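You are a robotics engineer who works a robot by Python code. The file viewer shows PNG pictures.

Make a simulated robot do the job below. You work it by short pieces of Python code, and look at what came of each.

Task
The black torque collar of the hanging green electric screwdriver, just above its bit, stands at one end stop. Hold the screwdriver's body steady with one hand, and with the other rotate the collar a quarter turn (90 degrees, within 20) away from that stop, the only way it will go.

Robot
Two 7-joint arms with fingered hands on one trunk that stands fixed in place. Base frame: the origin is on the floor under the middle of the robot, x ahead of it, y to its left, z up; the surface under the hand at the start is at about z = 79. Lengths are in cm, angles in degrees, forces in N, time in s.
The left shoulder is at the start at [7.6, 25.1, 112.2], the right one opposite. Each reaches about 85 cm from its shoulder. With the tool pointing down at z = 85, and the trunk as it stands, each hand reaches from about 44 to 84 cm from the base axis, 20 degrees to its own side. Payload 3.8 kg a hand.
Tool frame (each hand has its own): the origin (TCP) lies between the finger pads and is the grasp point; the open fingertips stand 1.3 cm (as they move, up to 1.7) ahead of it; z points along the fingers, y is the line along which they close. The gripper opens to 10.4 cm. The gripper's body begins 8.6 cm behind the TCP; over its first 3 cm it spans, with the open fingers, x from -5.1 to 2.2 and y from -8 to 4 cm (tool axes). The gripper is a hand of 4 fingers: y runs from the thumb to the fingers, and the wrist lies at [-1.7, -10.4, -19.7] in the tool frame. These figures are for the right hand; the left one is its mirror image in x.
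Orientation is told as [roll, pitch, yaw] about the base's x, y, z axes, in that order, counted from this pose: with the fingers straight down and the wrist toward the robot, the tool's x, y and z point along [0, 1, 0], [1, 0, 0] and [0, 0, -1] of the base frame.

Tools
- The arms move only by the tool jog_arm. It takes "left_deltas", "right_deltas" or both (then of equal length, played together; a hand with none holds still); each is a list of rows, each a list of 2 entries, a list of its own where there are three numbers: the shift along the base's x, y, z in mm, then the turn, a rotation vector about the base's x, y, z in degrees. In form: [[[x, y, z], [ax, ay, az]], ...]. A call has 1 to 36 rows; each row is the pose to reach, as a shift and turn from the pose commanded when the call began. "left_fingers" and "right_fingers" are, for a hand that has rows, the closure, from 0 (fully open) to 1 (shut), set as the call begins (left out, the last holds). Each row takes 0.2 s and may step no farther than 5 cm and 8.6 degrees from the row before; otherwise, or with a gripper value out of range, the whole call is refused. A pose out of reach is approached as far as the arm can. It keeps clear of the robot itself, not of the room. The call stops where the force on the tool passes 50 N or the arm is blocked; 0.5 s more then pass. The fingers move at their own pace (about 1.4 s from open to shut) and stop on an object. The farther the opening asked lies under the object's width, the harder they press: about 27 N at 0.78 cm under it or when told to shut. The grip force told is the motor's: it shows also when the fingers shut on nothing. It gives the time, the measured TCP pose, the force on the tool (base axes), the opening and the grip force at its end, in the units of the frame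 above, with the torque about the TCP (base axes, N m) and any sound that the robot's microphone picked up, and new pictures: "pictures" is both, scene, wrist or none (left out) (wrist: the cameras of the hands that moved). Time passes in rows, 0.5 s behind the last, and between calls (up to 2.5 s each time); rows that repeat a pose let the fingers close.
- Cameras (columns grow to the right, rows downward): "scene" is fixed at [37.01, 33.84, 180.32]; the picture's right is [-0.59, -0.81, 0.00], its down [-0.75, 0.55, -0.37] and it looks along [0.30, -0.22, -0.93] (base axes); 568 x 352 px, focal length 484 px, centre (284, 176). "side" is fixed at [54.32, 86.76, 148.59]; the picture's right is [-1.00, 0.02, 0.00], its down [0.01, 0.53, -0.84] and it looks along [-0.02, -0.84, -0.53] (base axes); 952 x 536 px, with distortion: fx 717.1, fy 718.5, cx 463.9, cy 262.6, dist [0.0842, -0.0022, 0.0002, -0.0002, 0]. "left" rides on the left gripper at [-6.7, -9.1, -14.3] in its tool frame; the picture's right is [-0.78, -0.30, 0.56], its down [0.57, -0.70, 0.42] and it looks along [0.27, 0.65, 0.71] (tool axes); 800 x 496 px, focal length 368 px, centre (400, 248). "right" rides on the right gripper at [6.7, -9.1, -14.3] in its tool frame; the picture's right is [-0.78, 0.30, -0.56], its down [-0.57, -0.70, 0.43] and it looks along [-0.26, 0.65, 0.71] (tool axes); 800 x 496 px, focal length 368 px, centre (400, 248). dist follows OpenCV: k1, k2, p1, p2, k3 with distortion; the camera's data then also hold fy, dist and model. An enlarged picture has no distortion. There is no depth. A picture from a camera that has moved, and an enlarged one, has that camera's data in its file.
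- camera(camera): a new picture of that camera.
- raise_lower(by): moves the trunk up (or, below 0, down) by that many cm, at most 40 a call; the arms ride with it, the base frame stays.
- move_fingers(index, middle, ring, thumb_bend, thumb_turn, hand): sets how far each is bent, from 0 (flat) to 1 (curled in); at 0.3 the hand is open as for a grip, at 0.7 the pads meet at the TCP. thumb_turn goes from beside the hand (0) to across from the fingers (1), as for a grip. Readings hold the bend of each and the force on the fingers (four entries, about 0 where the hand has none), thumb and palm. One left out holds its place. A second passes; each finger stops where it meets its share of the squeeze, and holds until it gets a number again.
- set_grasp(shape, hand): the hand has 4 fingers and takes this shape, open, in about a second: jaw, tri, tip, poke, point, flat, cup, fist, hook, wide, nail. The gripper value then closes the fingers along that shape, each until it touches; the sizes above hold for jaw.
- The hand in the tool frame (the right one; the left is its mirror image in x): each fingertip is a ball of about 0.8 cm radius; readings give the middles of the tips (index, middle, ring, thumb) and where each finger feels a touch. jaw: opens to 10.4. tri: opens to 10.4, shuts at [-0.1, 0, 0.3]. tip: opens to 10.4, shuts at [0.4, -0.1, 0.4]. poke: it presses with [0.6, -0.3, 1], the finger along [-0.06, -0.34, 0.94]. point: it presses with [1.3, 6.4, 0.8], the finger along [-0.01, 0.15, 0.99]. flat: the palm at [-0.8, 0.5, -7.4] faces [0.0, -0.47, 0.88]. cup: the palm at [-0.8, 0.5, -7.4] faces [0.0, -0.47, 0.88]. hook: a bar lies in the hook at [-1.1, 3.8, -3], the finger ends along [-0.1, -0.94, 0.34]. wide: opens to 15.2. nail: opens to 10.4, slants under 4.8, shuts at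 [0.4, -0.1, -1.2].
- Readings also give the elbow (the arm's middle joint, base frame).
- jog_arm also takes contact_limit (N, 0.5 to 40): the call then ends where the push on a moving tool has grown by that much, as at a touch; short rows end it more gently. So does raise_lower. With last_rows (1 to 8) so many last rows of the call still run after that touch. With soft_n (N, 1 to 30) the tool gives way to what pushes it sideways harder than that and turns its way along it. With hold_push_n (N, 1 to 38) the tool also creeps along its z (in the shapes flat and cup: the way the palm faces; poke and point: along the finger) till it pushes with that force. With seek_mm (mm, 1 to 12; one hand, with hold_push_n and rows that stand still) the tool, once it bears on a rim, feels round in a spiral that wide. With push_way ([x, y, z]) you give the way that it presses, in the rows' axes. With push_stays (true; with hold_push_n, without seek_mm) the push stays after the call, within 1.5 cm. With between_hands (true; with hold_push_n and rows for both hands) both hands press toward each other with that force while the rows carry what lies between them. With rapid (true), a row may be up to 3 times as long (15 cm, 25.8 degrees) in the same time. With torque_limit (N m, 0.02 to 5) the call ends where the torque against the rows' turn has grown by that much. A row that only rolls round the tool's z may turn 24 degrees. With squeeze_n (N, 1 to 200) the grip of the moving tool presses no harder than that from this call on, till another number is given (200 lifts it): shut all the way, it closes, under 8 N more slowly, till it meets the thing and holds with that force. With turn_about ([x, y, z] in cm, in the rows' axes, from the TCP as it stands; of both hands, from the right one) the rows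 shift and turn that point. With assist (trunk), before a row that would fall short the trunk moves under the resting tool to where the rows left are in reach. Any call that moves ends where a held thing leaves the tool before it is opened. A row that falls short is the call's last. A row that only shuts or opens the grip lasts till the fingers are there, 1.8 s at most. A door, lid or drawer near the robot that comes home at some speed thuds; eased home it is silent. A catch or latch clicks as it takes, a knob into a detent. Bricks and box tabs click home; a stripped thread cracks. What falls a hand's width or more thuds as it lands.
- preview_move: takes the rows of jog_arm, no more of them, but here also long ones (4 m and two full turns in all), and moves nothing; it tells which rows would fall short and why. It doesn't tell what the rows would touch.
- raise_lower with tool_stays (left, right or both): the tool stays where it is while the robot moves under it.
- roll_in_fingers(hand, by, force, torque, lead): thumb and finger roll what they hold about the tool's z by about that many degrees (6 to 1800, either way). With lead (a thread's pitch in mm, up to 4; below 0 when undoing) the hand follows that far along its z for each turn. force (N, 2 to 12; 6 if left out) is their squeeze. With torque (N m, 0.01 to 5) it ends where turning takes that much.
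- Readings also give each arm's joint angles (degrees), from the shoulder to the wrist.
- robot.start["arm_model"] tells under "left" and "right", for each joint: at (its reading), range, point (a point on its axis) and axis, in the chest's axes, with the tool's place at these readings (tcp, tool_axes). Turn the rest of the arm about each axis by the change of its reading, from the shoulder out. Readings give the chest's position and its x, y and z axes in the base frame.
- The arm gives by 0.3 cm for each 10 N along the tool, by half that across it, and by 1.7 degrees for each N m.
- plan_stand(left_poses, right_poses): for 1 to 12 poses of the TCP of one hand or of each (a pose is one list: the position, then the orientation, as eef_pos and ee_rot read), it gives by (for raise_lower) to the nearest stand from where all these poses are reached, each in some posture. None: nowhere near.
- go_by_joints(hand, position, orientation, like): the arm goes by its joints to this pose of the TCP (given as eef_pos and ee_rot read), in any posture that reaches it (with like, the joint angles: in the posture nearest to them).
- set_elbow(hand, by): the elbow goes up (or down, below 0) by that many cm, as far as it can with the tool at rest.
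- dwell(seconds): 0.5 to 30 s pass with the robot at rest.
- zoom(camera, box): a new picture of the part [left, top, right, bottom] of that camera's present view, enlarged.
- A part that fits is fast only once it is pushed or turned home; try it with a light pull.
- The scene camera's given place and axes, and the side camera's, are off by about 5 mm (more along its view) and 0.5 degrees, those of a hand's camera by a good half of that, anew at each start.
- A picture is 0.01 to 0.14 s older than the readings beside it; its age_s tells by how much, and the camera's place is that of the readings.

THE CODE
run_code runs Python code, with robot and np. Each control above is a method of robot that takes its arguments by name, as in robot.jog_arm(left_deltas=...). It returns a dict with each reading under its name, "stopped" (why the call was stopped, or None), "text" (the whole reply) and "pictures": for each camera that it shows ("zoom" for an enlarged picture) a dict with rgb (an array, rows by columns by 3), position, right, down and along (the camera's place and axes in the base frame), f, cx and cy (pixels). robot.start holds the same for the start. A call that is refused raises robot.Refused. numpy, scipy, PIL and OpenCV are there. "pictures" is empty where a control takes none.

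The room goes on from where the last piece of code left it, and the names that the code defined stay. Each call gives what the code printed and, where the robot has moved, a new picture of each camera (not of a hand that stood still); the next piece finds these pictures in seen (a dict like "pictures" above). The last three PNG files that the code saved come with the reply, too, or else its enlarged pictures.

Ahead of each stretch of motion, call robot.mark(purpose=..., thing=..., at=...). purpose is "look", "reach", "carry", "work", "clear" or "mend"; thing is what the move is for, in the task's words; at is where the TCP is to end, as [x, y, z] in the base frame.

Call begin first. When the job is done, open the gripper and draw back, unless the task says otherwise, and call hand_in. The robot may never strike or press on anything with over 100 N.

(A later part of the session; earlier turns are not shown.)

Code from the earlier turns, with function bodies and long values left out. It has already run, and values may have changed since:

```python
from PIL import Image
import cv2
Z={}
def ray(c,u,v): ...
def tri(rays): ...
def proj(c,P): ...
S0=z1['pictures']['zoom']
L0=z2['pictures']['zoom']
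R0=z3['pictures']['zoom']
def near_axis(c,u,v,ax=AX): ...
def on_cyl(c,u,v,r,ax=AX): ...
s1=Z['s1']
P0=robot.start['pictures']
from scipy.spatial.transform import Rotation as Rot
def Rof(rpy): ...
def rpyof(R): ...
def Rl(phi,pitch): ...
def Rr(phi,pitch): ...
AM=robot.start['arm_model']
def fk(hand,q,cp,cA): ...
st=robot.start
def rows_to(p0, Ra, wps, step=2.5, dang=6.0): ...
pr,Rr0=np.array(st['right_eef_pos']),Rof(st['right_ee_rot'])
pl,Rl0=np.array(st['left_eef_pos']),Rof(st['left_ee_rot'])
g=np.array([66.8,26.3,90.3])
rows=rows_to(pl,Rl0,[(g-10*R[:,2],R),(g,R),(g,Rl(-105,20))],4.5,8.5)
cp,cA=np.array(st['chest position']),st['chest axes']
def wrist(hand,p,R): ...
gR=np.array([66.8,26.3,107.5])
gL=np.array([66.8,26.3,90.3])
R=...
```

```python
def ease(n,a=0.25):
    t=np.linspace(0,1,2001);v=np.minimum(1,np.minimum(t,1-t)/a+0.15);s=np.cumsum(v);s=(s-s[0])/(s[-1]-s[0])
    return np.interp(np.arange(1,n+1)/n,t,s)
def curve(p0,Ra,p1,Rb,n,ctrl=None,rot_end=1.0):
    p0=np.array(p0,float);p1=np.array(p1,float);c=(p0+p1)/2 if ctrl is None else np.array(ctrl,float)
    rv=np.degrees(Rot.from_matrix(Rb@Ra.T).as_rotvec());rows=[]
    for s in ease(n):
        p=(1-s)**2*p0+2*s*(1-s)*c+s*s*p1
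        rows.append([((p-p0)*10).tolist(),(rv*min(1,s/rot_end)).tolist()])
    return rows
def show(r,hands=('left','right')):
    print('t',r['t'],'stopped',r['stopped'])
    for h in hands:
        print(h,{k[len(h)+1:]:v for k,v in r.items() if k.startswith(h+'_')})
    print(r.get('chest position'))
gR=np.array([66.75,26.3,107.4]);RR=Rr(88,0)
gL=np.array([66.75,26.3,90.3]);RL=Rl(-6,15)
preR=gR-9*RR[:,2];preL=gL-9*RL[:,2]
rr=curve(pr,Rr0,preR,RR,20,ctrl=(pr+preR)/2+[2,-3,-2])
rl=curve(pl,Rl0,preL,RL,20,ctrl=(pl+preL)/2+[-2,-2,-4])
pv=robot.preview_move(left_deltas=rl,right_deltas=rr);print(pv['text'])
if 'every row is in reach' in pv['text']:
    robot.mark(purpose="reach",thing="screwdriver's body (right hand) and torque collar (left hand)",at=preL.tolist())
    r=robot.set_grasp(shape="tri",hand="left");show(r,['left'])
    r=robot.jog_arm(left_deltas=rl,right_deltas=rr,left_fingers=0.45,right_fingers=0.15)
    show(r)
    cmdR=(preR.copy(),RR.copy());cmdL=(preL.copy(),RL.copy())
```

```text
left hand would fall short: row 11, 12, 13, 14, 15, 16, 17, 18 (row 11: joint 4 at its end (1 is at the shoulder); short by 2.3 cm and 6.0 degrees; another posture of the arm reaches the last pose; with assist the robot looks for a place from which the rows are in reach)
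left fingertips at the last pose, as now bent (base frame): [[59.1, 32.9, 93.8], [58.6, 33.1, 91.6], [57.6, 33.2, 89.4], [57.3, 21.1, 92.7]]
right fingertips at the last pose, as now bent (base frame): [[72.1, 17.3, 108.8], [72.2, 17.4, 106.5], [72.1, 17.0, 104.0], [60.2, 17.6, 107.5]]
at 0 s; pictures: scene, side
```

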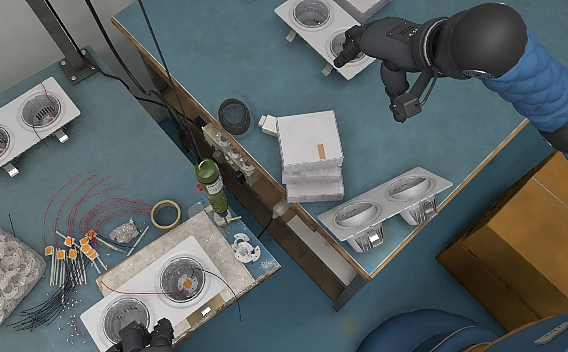

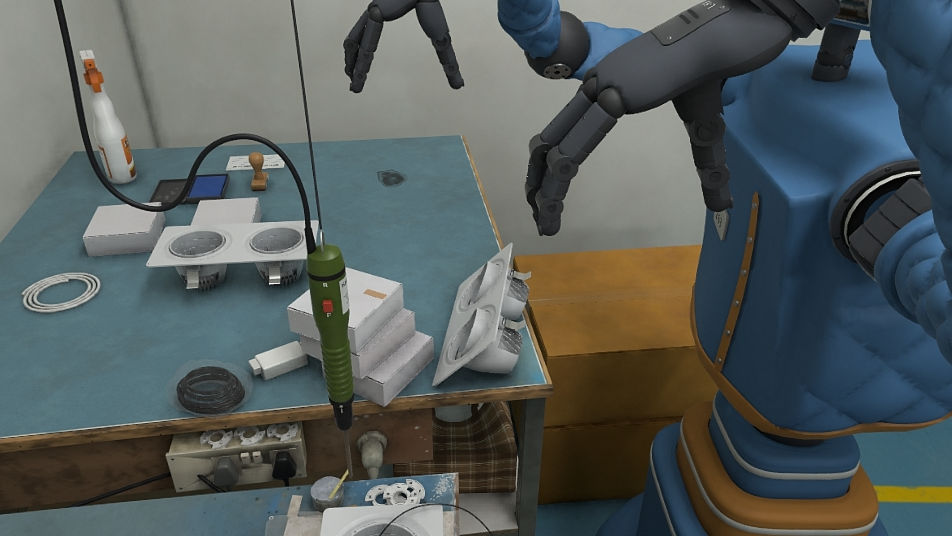

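```python
for off in ([4,2,0],[7,3,0],[9,4,0]):
    rl=curve(pl,Rl0,preL,RL,20,ctrl=(pl+preL)/2+off)
    pv=robot.preview_move(left_deltas=rl,right_deltas=rr);print(off,pv['text'][:300])
    if 'every row is in reach' in pv['text']: break
def rel(p0,Ra,p,R): return [((np.array(p)-p0)*10).tolist(),np.degrees(Rot.from_matrix(R@Ra.T).as_rotvec()).tolist()]
full_l=rl+[rel(pl,Rl0,gL,RL)]+[rel(pl,Rl0,gL,Rl(-6-d,15)) for d in range(10,101,10)]
full_r=rr+[rel(pr,Rr0,gR,RR)]*11
pv2=robot.preview_move(left_deltas=full_l,right_deltas=full_r);print(pv2['text'])
if 'every row is in reach' in pv['text'] and 'every row is in reach' in pv2['text']:
    robot.mark(purpose="reach",thing="screwdriver's body (right hand) and torque collar (left hand)",at=preL.tolist())
    r=robot.set_grasp(shape="tri",hand="left");show(r,['left'])
    r=robot.jog_arm(left_deltas=rl,right_deltas=rr,left_fingers=0.45,right_fingers=0.15)
    show(r)
    cmdR=(preR.copy(),RR.copy());cmdL=(preL.copy(),RL.copy())
```

```text
[4, 2, 0] every row is in reach
left fingertips at the last pose, as now bent (base frame): [[59.1, 32.9, 93.8], [58.6, 33.1, 91.6], [57.6, 33.2, 89.4], [57.3, 21.1, 92.7]]
right fingertips at the last pose, as now bent (base frame): [[72.1, 17.3, 108.8], [72.2, 17.4, 106.5], [72.1, 17.0, 104.0], [60.2, 17.6,
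every row is in reach
left fingertips at the last pose, as now bent (base frame): [[72.0, 24.0, 91.5], [72.3, 24.5, 89.2], [72.5, 25.4, 87.0], [60.7, 27.8, 90.4]]
right fingertips at the last pose, as now bent (base frame): [[72.4, 26.3, 108.8], [72.6, 26.4, 106.5], [72.4, 26.0, 104.0], [60.5, 26.5, 107.5]]
t 0.9 stopped None
left {'eef_pos': [42.25, 42.39, 126.26], 'ee_rot': [-0.1, 0.1, 0.0], 'force': [-0.1, -0.1, -0.3], 'ft_torque': [-0.02, 0.01, 0.0], 'opening': 10.4, 'finger_force': 0.1, 'shape': 'tri', 'bend': [0.3, 0.3, 0.92, 0.3, 0.98], 'finger forces': [0.1, 0.0, 0.0, 0.0, 0.0, 0.1], 'fingertips': [[-1.16, 5.94, 0.3], [1.11, 6.01, 0.42], [3.03, -0.78, -4.68], [-0.03, -5.93, 0.05]], 'joint angles': [129.3, 68.4, -58.5, 97.4, 90.9, -115.6, 28.5], 'elbow': [19.14, 54.17, 120.83]}
[5.95, 0.23, 112.45]
t 6.2 stopped None
left {'eef_pos': [57.91, 27.1, 92.7], 'ee_rot': [-74.7, 0.0, 84.1], 'force': [0.8, 0.1, 0.4], 'ft_torque': [0.01, -0.02, 0.02], 'opening': 5.73, 'finger_force': 0.1, 'shape': 'tri', 'bend': [0.48, 0.48, 0.95, 0.48, 1.0], 'finger forces': [0.1, 0.0, 0.0, 0.0, 0.0, 0.1], 'fingertips': [[-1.02, 3.61, 0.45], [1.11, 3.57, 0.41], [2.9, -0.67, -5.33], [-0.01, -3.75, 0.31]], 'joint angles': [58.0, 46.6, -75.5, 124.7, -19.6, -106.1, 172.2], 'elbow': [26.29, 46.46, 97.03]}
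right {'eef_pos': [66.27, 17.08, 107.64], 'ee_rot': [90.1, 0.2, -2.1], 'force': [0.1, -0.1, 1.3], 'ft_torque': [-0.05, -0.03, 0.0], 'opening': 9.01, 'finger_force': 0.1, 'shape': 'jaw', 'bend': [0.36, 0.36, 0.36, 0.35, 0.98], 'finger forces': [0.0, 0.0, 0.1, 0.0, 0.1, 0.0], 'fingertips': [[1.24, 5.17, 0.41], [-1.16, 5.25, 0.37], [-3.38, 5.19, -0.01], [-0.05, -5.33, 0.29]], 'joint angles': [63.1, -1.9, -43.8, 75.5, 42.3, -25.8, 85.9], 'elbow': [34.99, -22.3, 95.25]}
[6.12, 0.19, 112.5]
at 6 s; pictures: scene, right, left, side
```

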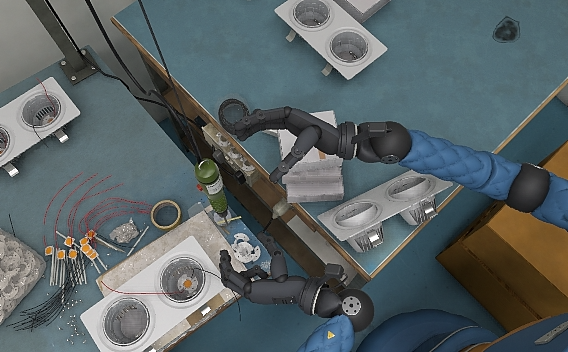

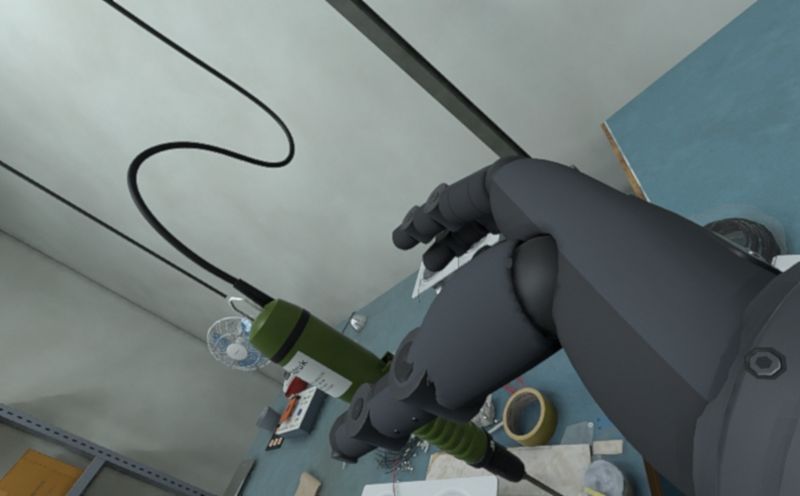

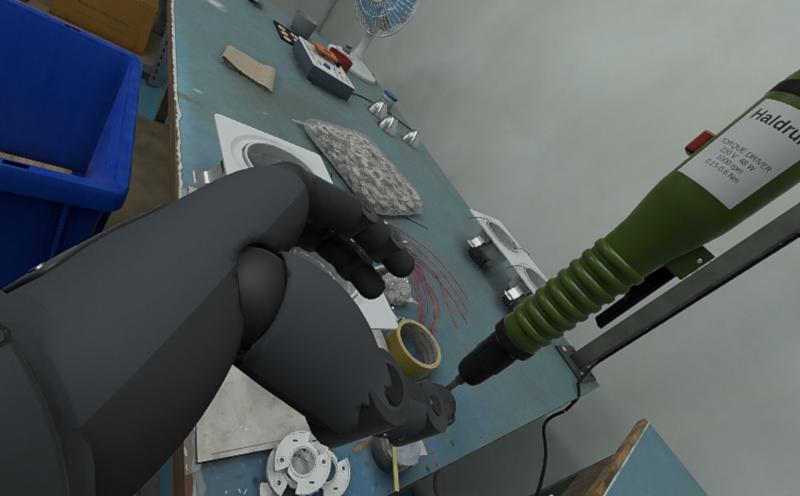

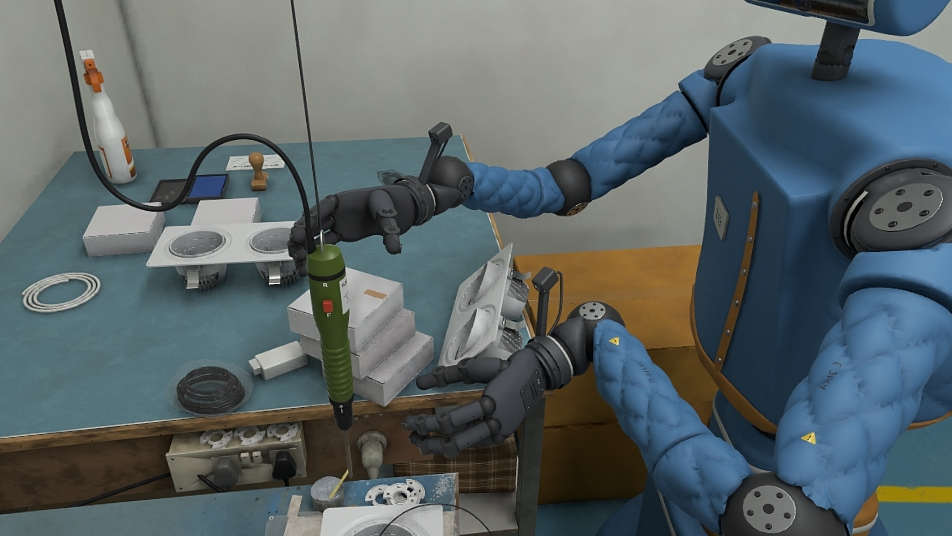

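```python
Z['l4']=robot.zoom(camera="left",box=[430,290,570,400])['pictures']['zoom']
Z['r4']=robot.zoom(camera="right",box=[230,280,400,410])['pictures']['zoom']
Z['r5']=robot.zoom(camera="right",box=[420,410,560,496])['pictures']['zoom']
SE=dict(seen)
print({k:(v['position']) for k,v in SE.items()})
```

```text
{'scene': array([ 37.01,  33.84, 180.32]), 'right': array([ 56.74,   3.33, 114.21]), 'left': array([ 44.91,  19.28, 102.93]), 'side': array([ 54.32,  86.76, 148.59])}
at 6 s; pictures: 064_zoom.png, 065_zoom.png, 066_zoom.png
```

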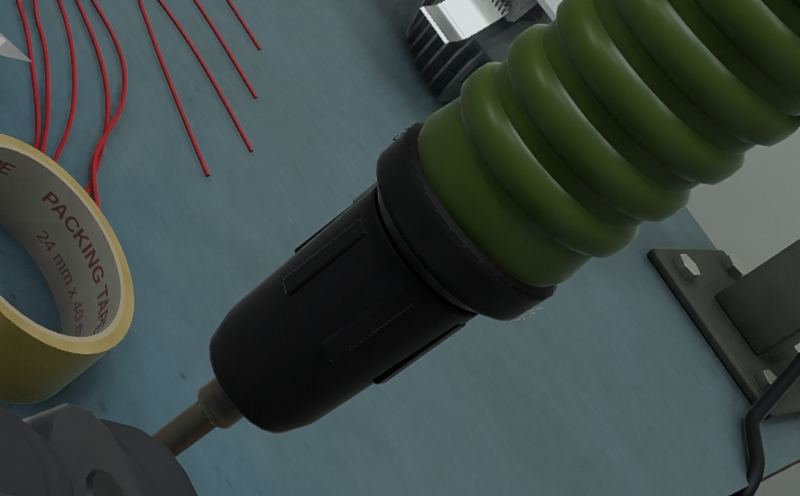

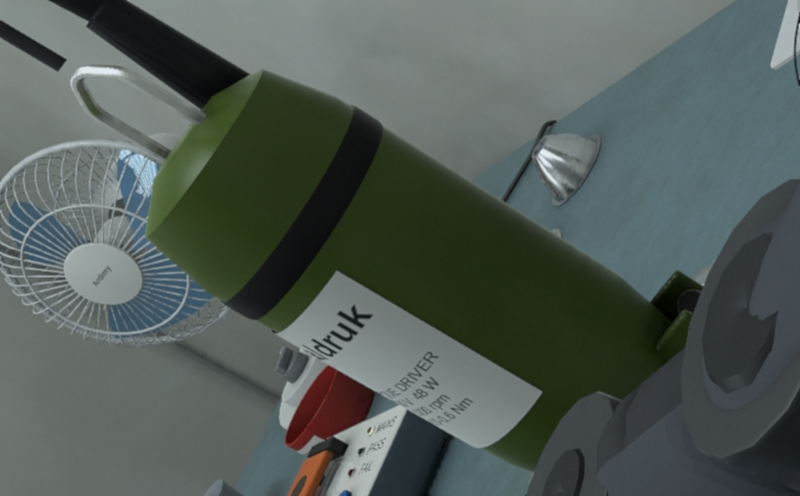

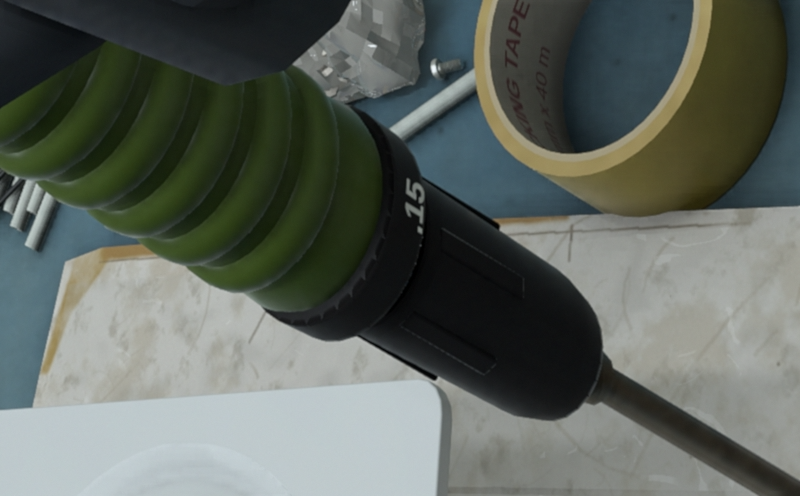

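```python
from scipy.optimize import least_squares
pairs={'l4':[[(378,160),(520,318)],[(260,285),(350,400)],[(172,425),(190,447)]],
       'r4':[[(368,117),(243,313)],[(480,185),(372,390)]],
       'r5':[[(400,140),(305,333)],[(545,262),(478,397)],[(700,425),(685,450)]]}
for k,v in pairs.items():
    print(k,[[near_axis(Z[k],*p) for p in pr_] for pr_ in v])
def res(ax,keys):
    out=[]
    for k in keys:
        for a,b in pairs[k]:
            o=0
            for p in (a,b):
                P,d=ray(Z[k],*p);dd=d[:2]/np.linalg.norm(d[:2]);w=ax-P[:2];o+=dd[0]*w[1]-dd[1]*w[0]
            out.append(o/2)
    return out
f=least_squares(res,[66.8,26.3],args=(['l4','r4','r5'],));print(f.x,np.round(f.fun,2))
AX=f.x
l4=Z['l4']
print('collar top',on_cyl(l4,410,262,1.12,AX),'ring bottom',on_cyl(l4,420,258,1.4,AX),'collar lower',on_cyl(l4,232,400,0.8,AX))
print('ribs',[on_cyl(l4,*p,1.12,AX) for p in [(362,225),(288,290),(407,297),(330,355)]])
print('.15',on_cyl(Z['r5'],415,208,1.42,AX), [on_cyl(Z['r5'],*p,1.12,AX) for p in [(485,262),(450,343)]])
print('lever tip',near_axis(SE['left'],598,322,AX),'bracket',near_axis(SE['left'],713,257,AX),near_axis(SE['left'],680,278,AX),'red',near_axis(SE['left'],697,140,AX))
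```

```text
l4 [[(92.73, 0.93), (92.95, -1.85)], [(89.92, 0.58), (90.01, -1.44)], [(87.14, -0.25), (87.19, -0.67)]]
r4 [[(110.2, -1.99), (110.17, 1.7)], [(107.87, -2.01), (107.62, 1.76)]]
r5 [[(92.87, -1.4), (93.12, 1.31)], [(89.78, -1.02), (90.05, 0.94)], [(86.11, -0.2), (86.23, 0.19)]]
[66.65138031 25.8336928 ] [ 0.01 -0.02  0.01  0.07  0.05 -0.03 -0.03 -0.06]
collar top (array([65.57, 25.53, 92.77]), -164.4) ring bottom (array([65.31, 25.42, 93.06]), -162.7) collar lower (array([65.89, 25.57, 89.01]), -161.0)
ribs [(array([65.65, 26.34, 92.4 ]), 153.0), (array([65.61, 26.24, 90.89]), 158.6), (array([65.71, 25.23, 92.4 ]), -147.3), (array([65.72, 25.22, 90.91]), -146.6)]
.15 (array([66.71, 24.41, 93.74]), -87.8) [(array([66.71, 24.72, 92.15]), -87.1), (array([65.75, 25.17, 92.18]), -143.8)]
lever tip (97.84, -1.84) bracket (103.83, -2.31) (102.22, -2.28) red (107.06, 2.24)
at 6 s; pictures: none, as the robot has not moved
```

```python
def tips(r,h):
    R=Rof(r[h+'_ee_rot']);return [np.array(r[h+'_eef_pos'])+R@np.array(t) for t in r[h+'_fingertips']]
def overlay(c,pts,name,rad=0.8,gain=1.6):
    im=np.clip(255*(c['rgb']/255.0)**(1/gain),0,255).astype(np.uint8).copy()
    for P in pts:
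        uv=proj(c,P);d=(np.array(P)-c['position'])@c['along']
        cv2.circle(im,(int(round(uv[0])),int(round(uv[1]))),int(round(rad*c['f']/d)),(255,0,0),1)
    Image.fromarray(im).save(name)
Z['l5']=robot.zoom(camera="left",box=[330,220,490,440])['pictures']['zoom']
Z['s5']=robot.zoom(camera="side",box=[320,350,470,470])['pictures']['zoom']
Z['c5']=robot.zoom(camera="scene",box=[195,195,305,300])['pictures']['zoom']
T=tips(r,'left');print(np.round(T,2))
overlay(Z['l5'],T,'a.png');overlay(Z['s5'],T,'b.png');overlay(Z['c5'],T,'c.png')
```

```text
[[58.98 30.62 93.57]
 [58.38 30.64 91.52]
 [51.97 27.04 91.31]
 [57.82 23.34 92.63]]
at 6 s; pictures: a.png, b.png, c.png
```

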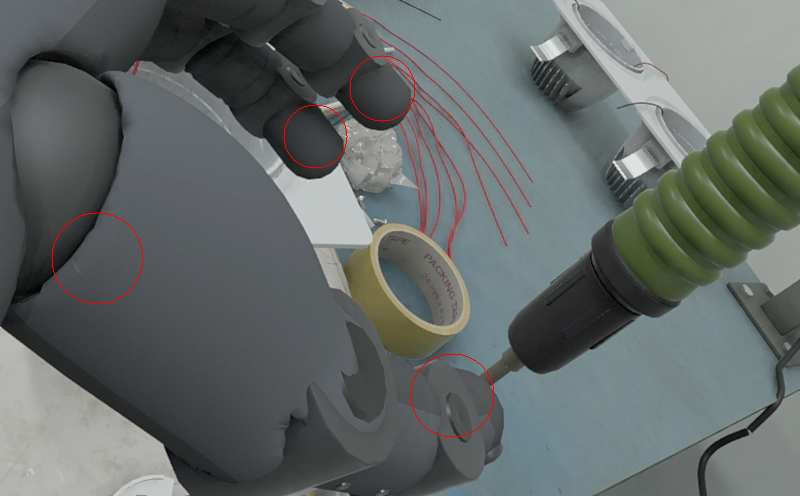

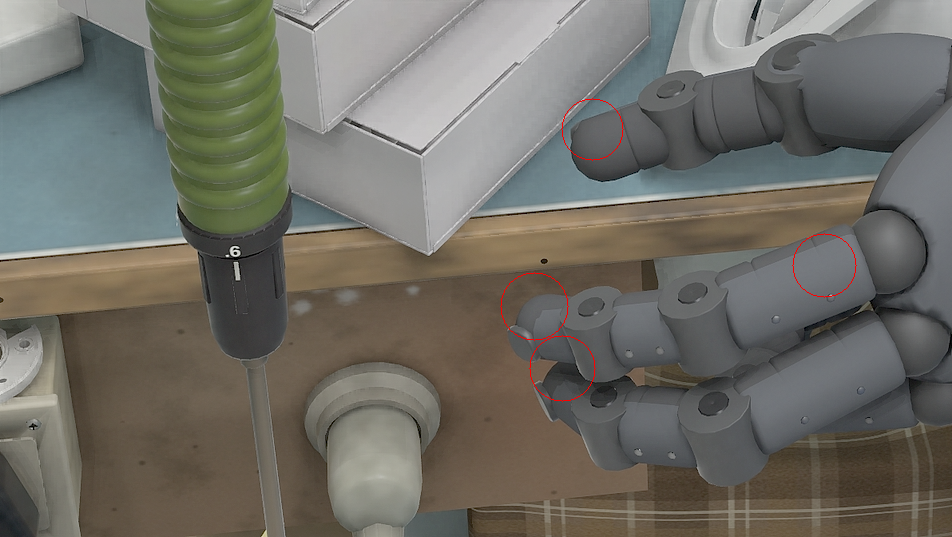

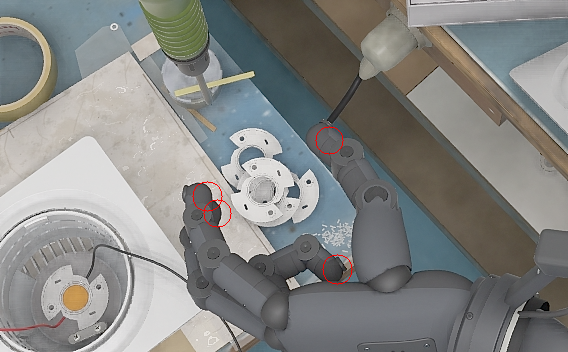

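```python
def corr(c,e):
    B=np.array([c['right'],c['down'],c['along']],float).T
    B2=B@Rot.from_rotvec(np.radians(e[3:])).as_matrix()
    d=dict(c);d['position']=np.array(c['position'])+B@e[:3];d['right'],d['down'],d['along']=B2.T;return d
cams=['left','right','side','scene'];sig={'left':(.2,.2),'right':(.2,.2),'side':(.4,.35),'scene':(.4,.35)}
V={'S0':(S0,'side'),'L0':(L0,'left'),'R0':(R0,'right')}
for k in Z: V[k]=(Z[k],{'s':'side','l':'left','r':'right','c':'scene'}[k[0]])
pts={'tip':[('S0',498,513),('l1',497,486),('r1',431,455),('s3',309,334)],
 'hook':[('L0',308,55),('R0',40,17),('r4',80,82),('s2',435,52),('c1',215,66)],
 'washer':[('l1',211,350),('r1',725,189),('s3',41,465),('c1',203,227),('c5',114,27)],
 'six':[('s1',460,208),('l1',281,197),('l4',400,134)],
 'fifteen':[('r1',464,173),('r5',415,208),('l4',527,315)],
 'labelTR':[('L0',380,131),('R0',71,177),('r4',336,271)],
 'labelBR':[('L0',403,195),('R0',83,248),('r4',542,392),('r2',178,113)],
 'labelTL':[('L0',328,175),('s2',520,298),('c1',229,158)],
 'labelBL':[('L0',355,232),('s2',538,459),('c1',243,193)],
 'A':[('c3',329,113),('l3',409,113),('s3',219,436),('r5',440,385)],
}
known=[('l5',T[0],375,97),('l5',T[1],308,146),('s5',T[3],602,149),('s5',T[0],545,324),('s5',T[1],570,392),('c5',T[3],326,136),('c5',T[0],200,196)]
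names=list(pts)
x0=np.concatenate([np.zeros(24),[66.7,26.1]]+[tri([ray(V[k][0],u,v) for k,u,v in pts[n]])[0] for n in names])
sil=dict(pairs);sil['s1']=[[(346,165),(587,140)],[(412,375),(579,365)],[(490,470),(529,465)]]
sil['l1']=[[(428,340),(450,328)]];sil['r1']=[[(392,340),(427,335)]]
def resid(x):
    E={c:x[6*i:6*i+6] for i,c in enumerate(cams)};C={k:corr(c,E[n]) for k,(c,n) in V.items()};out=[]
    for c in cams: out+=list(E[c][:3]/sig[c][0])+list(E[c][3:]/sig[c][1])
    for i,n in enumerate(names):
        P=x[26+3*i:29+3*i]
        for k,u,v in pts[n]:
            d=(P-C[k]['position'])@C[k]['along'];s=0.2 if n in('tip','hook','A') else 0.12 if n in('six','fifteen') else 0.07
            out+=list((proj(C[k],P)-[u,v])*d/C[k]['f']/s)
    for k,P,u,v in known:
        d=(P-C[k]['position'])@C[k]['along'];out+=list((proj(C[k],P)-[u,v])*d/C[k]['f']/0.2)
    for k in sil:
        for a,b in sil[k]:
            o=0
            for p in (a,b):
                P,d=ray(C[k],*p);dd=d[:2]/np.linalg.norm(d[:2]);w=x[24:26]-P[:2];o+=dd[0]*w[1]-dd[1]*w[0]
            out.append(o/2/0.08)
    return np.array(out)
f=least_squares(resid,x0,loss='soft_l1');x=f.x
EC={c:x[6*i:6*i+6] for i,c in enumerate(cams)}
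for c in cams: print(c,EC[c].round(2))
AX=x[24:26];print('axis',AX.round(2),'rms',np.sqrt(np.mean(f.fun**2)),np.abs(f.fun).max())
for i,n in enumerate(names): print(n,x[26+3*i:29+3*i].round(2))
l4c=corr(l4,EC['left']);s1c=corr(s1,EC['side'])
print('ring bottom',on_cyl(l4c,420,258,1.4,AX),on_cyl(s1c,465,221,1.4,AX))
print('rib ends',on_cyl(l4c,330,355,1.12,AX),on_cyl(s1c,481,343,1.1,AX))
print('collar lower',on_cyl(l4c,232,400,0.8,AX),on_cyl(s1c,500,443,0.8,AX))
print('mark',on_cyl(s1c,468,250,1.12,AX))
```

```text
left [ 0.01 -0.17  0.24  0.19  0.18 -0.07]
right [0.05 0.   0.02 0.12 0.06 0.04]
side [-0.09 -0.28 -0.1   0.15 -0.16 -0.14]
scene [ 0.26  0.05  0.09 -0.01  0.16  0.25]
axis [66.88 26.15] rms 0.39911358416728887 1.347290964039304
tip [66.85 26.24 80.35]
hook [ 66.93  26.13 114.5 ]
washer [76.51 28.14 75.95]
six [66.76 27.67 93.28]
fifteen [66.92 24.71 93.39]
labelTR [ 65.77  24.77 109.57]
labelBR [ 65.73  24.83 105.5 ]
labelTL [ 65.51  27.53 109.65]
labelBL [ 65.49  27.53 105.63]
A [68.54 33.48 83.86]
ring bottom (array([65.55, 25.72, 93.14]), -162.2) (array([66.74, 27.54, 92.93]), 95.8)
rib ends (array([65.95, 25.52, 91.  ]), -146.0) (array([66.79, 27.24, 90.76]), 94.8)
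collar lower (array([66.13, 25.88, 89.09]), -160.4) (array([66.77, 26.94, 88.87]), 97.8)
mark (array([66.8 , 27.26, 92.23]), 94.0)
at 6 s; pictures: none, as the robot has not moved
```

```python
gR=np.array([AX[0],AX[1],107.7])-0.15*RR[:,2]
d=gR-np.array(r['right_eef_pos'])
rows=[[(d*10*s).tolist(),[0,0,0]] for s in ease(8)]
robot.mark(purpose="reach",thing="screwdriver's body",at=gR.tolist())
r=robot.jog_arm(right_deltas=rows,right_fingers=0.35);show(r,['right'])
if r['stopped'] is None and np.linalg.norm(r['right_force'])<4:
    r=robot.jog_arm(right_deltas=[[[0,0,0],[0,0,0]]],right_fingers=1.0);show(r,['right']);print(r['text'])
```

```text
t 8.3 stopped None
right {'eef_pos': [66.89, 26.26, 107.62], 'ee_rot': [90.1, 0.1, -2.1], 'force': [-0.3, -0.4, 1.0], 'ft_torque': [0.02, -0.01, 0.01], 'opening': 6.99, 'finger_force': 0.0, 'shape': 'jaw', 'bend': [0.44, 0.44, 0.44, 0.43, 0.99], 'finger forces': [0.1, 0.1, 0.0, 0.1, 0.0, 0.0], 'fingertips': [[1.12, 4.17, 0.42], [-1.12, 4.13, 0.38], [-3.33, 4.23, 0.05], [-0.06, -4.23, 0.28]], 'joint angles': [75.8, -11.0, -59.8, 55.6, 29.0, -13.5, 111.6], 'elbow': [36.86, -16.53, 101.51]}
[6.14, 0.22, 112.45]
t 10.2 stopped None
right {'eef_pos': [66.88, 26.26, 107.61], 'ee_rot': [90.0, 0.1, -2.1], 'force': [0.5, 0.0, -0.3], 'mean force': [-0.15, -0.09, -0.05], 'ft_torque': [-0.03, -0.02, 0.03], 'opening': 3.17, 'finger_force': 26.5, 'shape': 'jaw', 'bend': [0.6, 0.6, 0.6, 0.57, 1.0], 'finger forces': [6.7, 3.5, 2.3, 0.1, 12.3, 0.1], 'fingertips': [[0.89, 2.1, 0.35], [-1.14, 2.08, 0.42], [-3.1, 1.98, -0.01], [0.01, -2.74, 0.3]], 'touch': [[0.88, 1.61, 0.32], [-1.08, 1.49, 0.36], [-3.11, 1.46, 0.18], [0.0, -2.16, 0.27]], 'joint angles': [75.8, -11.0, -59.8, 55.7, 29.1, -13.6, 111.5], 'elbow': [36.86, -16.53, 101.51]}
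[6.14, 0.23, 112.45]
t: 10.2
left_eef_pos: [57.96, 27.11, 92.7]
left_ee_rot: [-74.7, 0.0, 84.1]
left_force: [-0.2, 0.0, 1.2]
left_mean force: [0.08, 0.21, 0.02]
left_ft_torque: [0.0, 0.01, 0.02]
left_opening: 5.73
left_finger_force: 0.0
left_shape: tri
left_bend: [0.48, 0.48, 0.95, 0.48, 1.0]
left_finger forces: [0.0, 0.1, 0.0, 0.0, 0.0, 0.1]
left_fingertips: [[-1.02, 3.61, 0.45], [1.11, 3.57, 0.41], [2.9, -0.67, -5.33], [-0.01, -3.75, 0.31]]
left_joint angles: [58.0, 46.6, -75.5, 124.7, -19.5, -106.1, 172.1]
left_elbow: [26.23, 46.35, 96.94]
right_eef_pos: [66.88, 26.26, 107.61]
right_ee_rot: [90.0, 0.1, -2.1]
right_force: [0.5, 0.0, -0.3]
right_mean force: [-0.15, -0.09, -0.05]
right_ft_torque: [-0.03, -0.02, 0.03]
right_opening: 3.17
right_finger_force: 26.5
right_shape: jaw
right_bend: [0.6, 0.6, 0.6, 0.57, 1.0]
right_finger forces: [6.7, 3.5, 2.3, 0.1, 12.3, 0.1]
right_fingertips: [[0.89, 2.1, 0.35], [-1.14, 2.08, 0.42], [-3.1, 1.98, -0.01], [0.01, -2.74, 0.3]]
right_touch: [[0.88, 1.61, 0.32], [-1.08, 1.49, 0.36], [-3.11, 1.46, 0.18], [0.0, -2.16, 0.27]]
right_joint angles: [75.8, -11.0, -59.8, 55.7, 29.1, -13.6, 111.5]
right_elbow: [36.86, -16.53, 101.51]
right joints allow a turn about the tool's z of: [70.0, -40.0]
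trunk travel left (down, up): [-27.5, 48.1]
chest position: [6.14, 0.23, 112.45]
chest axes: [[0.9881, -0.0002, -0.1538], [0.0, 1.0, -0.0013], [0.1538, 0.0013, 0.9881]]
at 10 s; pictures: scene, right, side
```

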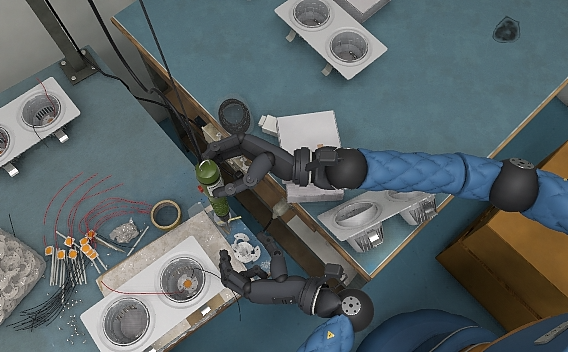

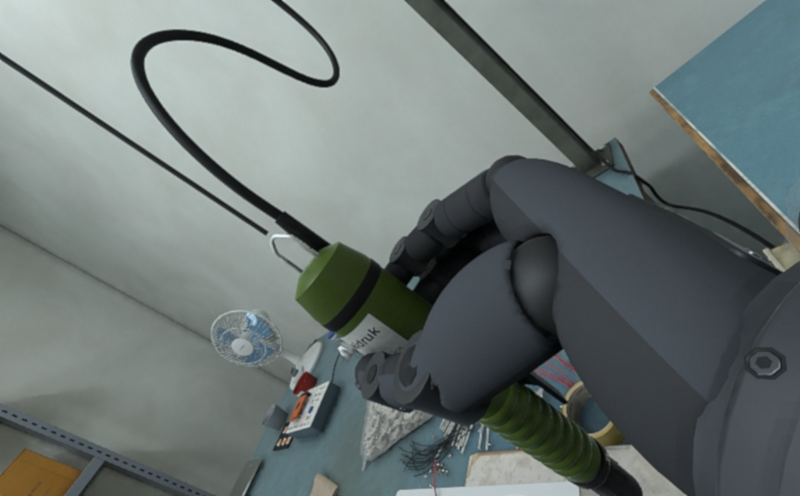

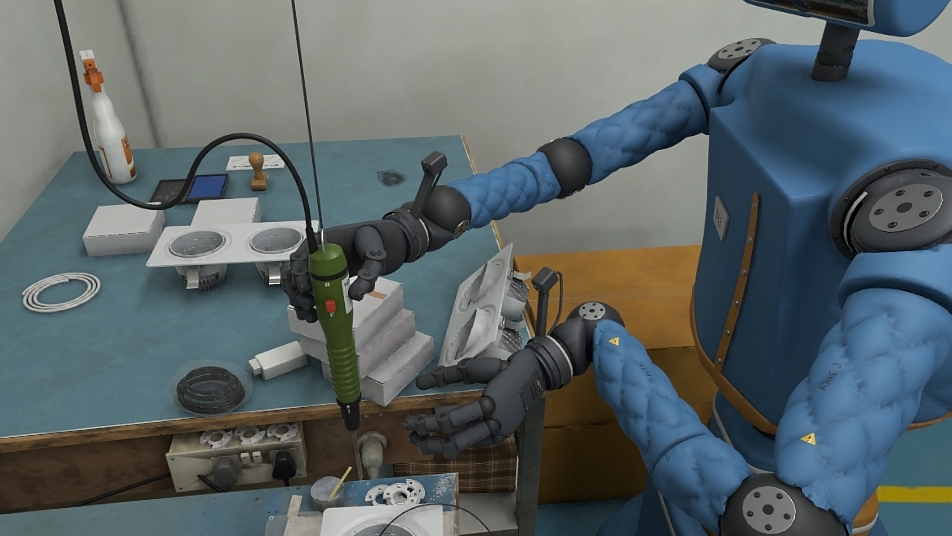

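```python
Z['l6']=robot.zoom(camera="left",box=[430,290,570,400])['pictures']['zoom']
Z['s6']=robot.zoom(camera="side",box=[325,385,370,440])['pictures']['zoom']
Z['s7']=robot.zoom(camera="side",box=[270,220,410,490])['pictures']['zoom']
```

```text
at 11 s; pictures: 073_zoom.png, 074_zoom.png, 075_zoom.png
```

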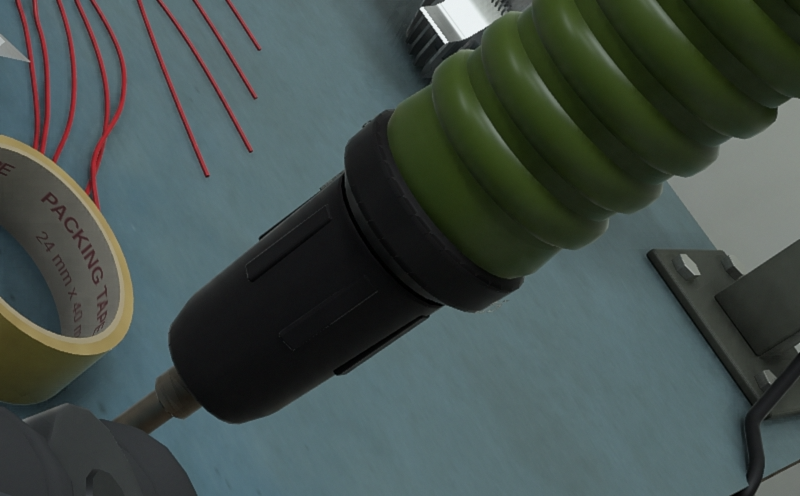

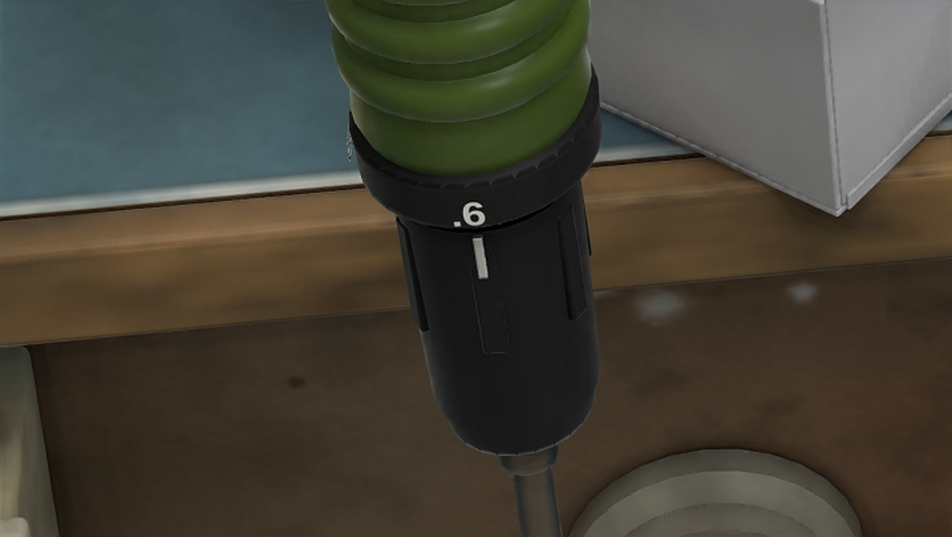

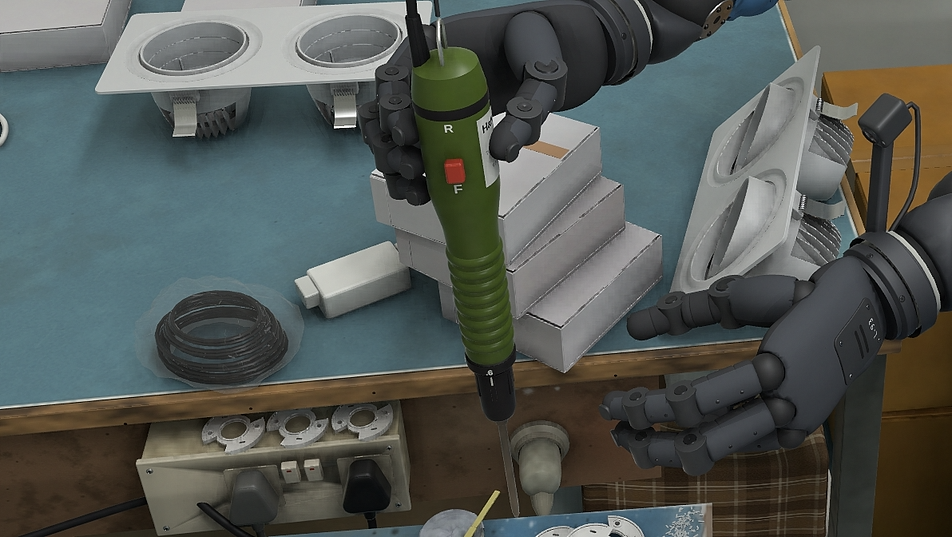

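```python
l6c=corr(Z['l6'],EC['left']);s6c=corr(Z['s6'],EC['side']);s7c=corr(Z['s7'],EC['side'])
# collar's lower end centre and ring centre: before and now
a0=tri([ray(l4c,219,403),ray(s1c,506,450)]);a1=tri([ray(l6c,177,393),ray(s6c,528,461)]);print(a0,a1)
b0=tri([ray(l4c,400,134),ray(s1c,460,208)]);b1=tri([ray(l6c,367,122),ray(s6c,470,214)]);print(b0,b1)
dc=(a1[0]-a0[0]+b1[0]-b0[0])/2;print('shift',dc)
print('sil',[near_axis(l6c,*p,AX+dc[:2]) for p in [(220,272),(312,392)]],[near_axis(s6c,*p,AX+dc[:2]) for p in [(430,380),(599,365)]])
print('top',near_axis(s7c,447,60,AX),near_axis(corr(S0,EC['side']),444,62,AX))
C=np.array([AX[0]+dc[0],AX[1]+dc[1],91.1+dc[2]])
top=np.array([AX[0]-0.3,AX[1]+0.0,107.6]);axis=(top-C)/np.linalg.norm(top-C);print('C',C,'axis',axis)
pL=np.array(r['left_eef_pos']);RLm=Rof(r['left_ee_rot'])
gL=C-0.25*RLm[:,2]
rowsin=[[((gL-pL)*10*s).tolist(),[0,0,0]] for s in ease(8)]
def turnpose(a):
    Q=Rot.from_rotvec(-axis*np.radians(a)).as_matrix();return C+Q@(gL-C),Q@RLm
full=rowsin+[rel(pL,RLm,*turnpose(a)) for a in np.linspace(5,100,20)]
print(robot.preview_move(left_deltas=full)['text'])
```

```text
(array([66.90396554, 26.27568751, 88.22294638]), [0.12, 0.12]) (array([66.04015251, 26.49197948, 88.23862529]), [0.12, 0.12])
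(array([66.76176116, 27.66127483, 93.27825279]), [0.03, 0.03]) (array([66.0681692 , 27.81161839, 93.29406703]), [0.01, 0.01])
shift [-0.77870249  0.18331777  0.01574658]
sil [(90.2, 1.05), (90.24, -0.99)] [(89.46, 0.93), (89.3, -1.02)]
top (112.37, -0.18) (112.27, -0.02)
C [66.10030243 26.33015798 91.11574658] axis [ 0.02902596 -0.01111541  0.99951685]
every row is in reach
left fingertips at the last pose, as now bent (base frame): [[69.4, 25.0, 92.0], [69.5, 25.5, 89.9], [67.0, 32.5, 89.6], [62.3, 27.3, 91.3]]
at 11 s; pictures: scene, right, side
```

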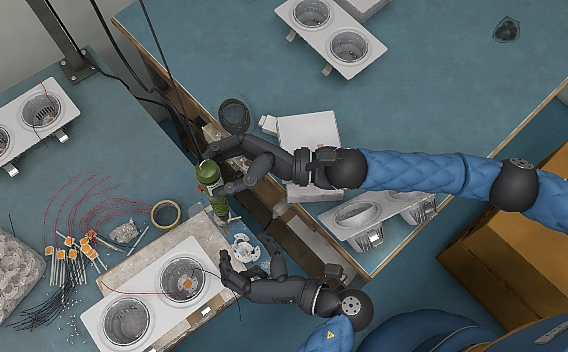

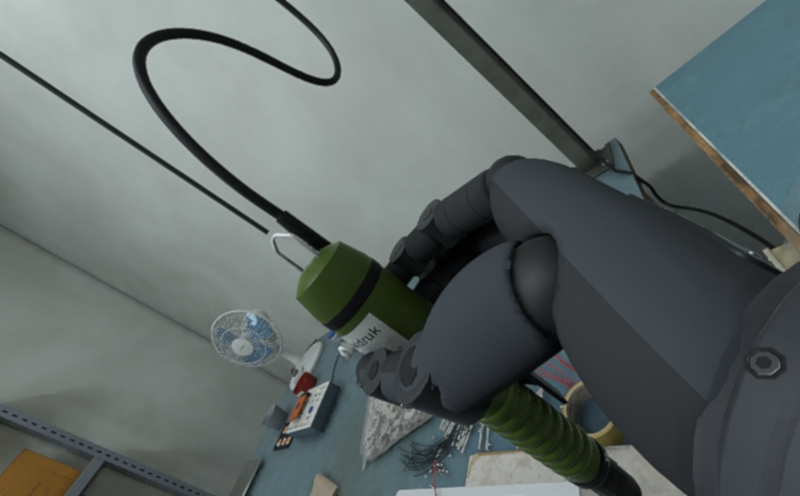

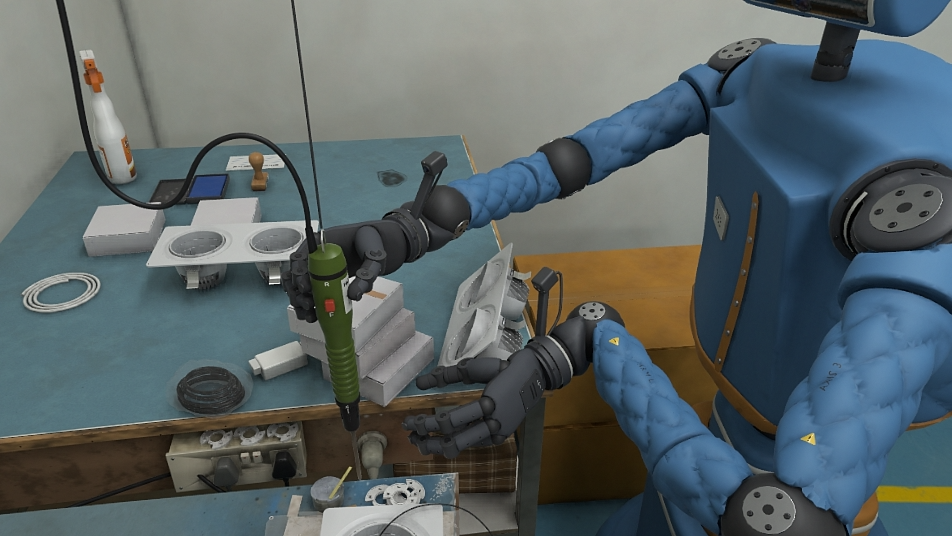

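```python
robot.mark(purpose="reach",thing="torque collar",at=gL.tolist())
r=robot.jog_arm(left_deltas=rowsin,left_fingers=0.58);show(r)
Z['l8']=robot.zoom(camera="left",box=[320,220,520,420])['pictures']['zoom']
Z['s8']=robot.zoom(camera="side",box=[310,370,410,450])['pictures']['zoom']
print(np.round(tips(r,'left'),2))
```

```text
t 12.6 stopped None
left {'eef_pos': [65.78, 26.52, 91.17], 'ee_rot': [-74.6, 0.0, 84.1], 'force': [0.3, -0.1, 0.1], 'ft_torque': [0.02, 0.03, 0.0], 'opening': 4.41, 'finger_force': 0.1, 'shape': 'tri', 'bend': [0.53, 0.53, 0.95, 0.53, 1.0], 'finger forces': [0.0, 0.0, 0.0, 0.0, 0.1, 0.0], 'fingertips': [[-0.88, 3.09, 0.37], [1.09, 3.02, 0.46], [2.9, -0.67, -5.33], [-0.04, -2.95, 0.31]], 'joint angles': [50.8, 36.0, -60.1, 106.8, -24.4, -91.8, 163.3], 'elbow': [27.39, 41.96, 92.85]}
right {'eef_pos': [66.9, 26.25, 107.57], 'ee_rot': [90.0, 0.2, -2.1], 'force': [0.8, -0.7, 0.7], 'ft_torque': [0.0, 0.0, -0.01], 'opening': 2.66, 'finger_force': 27.3, 'shape': 'jaw', 'bend': [0.6, 0.6, 0.6, 0.6, 1.0], 'finger forces': [13.7, 7.9, 3.9, 0.0, 25.9, 0.0], 'fingertips': [[0.89, 2.1, 0.35], [-1.14, 2.08, 0.42], [-3.13, 2.15, -0.08], [0.04, -2.56, 0.28]], 'touch': [[0.84, 1.47, 0.29], [-1.06, 1.54, 0.3], [-3.06, 1.48, 0.17], [-0.05, -1.96, 0.11]], 'joint angles': [75.8, -11.0, -59.8, 55.7, 29.0, -13.6, 111.5], 'elbow': [36.86, -16.53, 101.51]}
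[6.09, 0.04, 112.39]
[[66.68 29.53 91.92]
 [66.24 29.51 90.  ]
 [59.83 26.46 89.79]
 [65.78 23.55 91.13]]
at 13 s; pictures: scene, left, side, 079_zoom.png, 080_zoom.png
```

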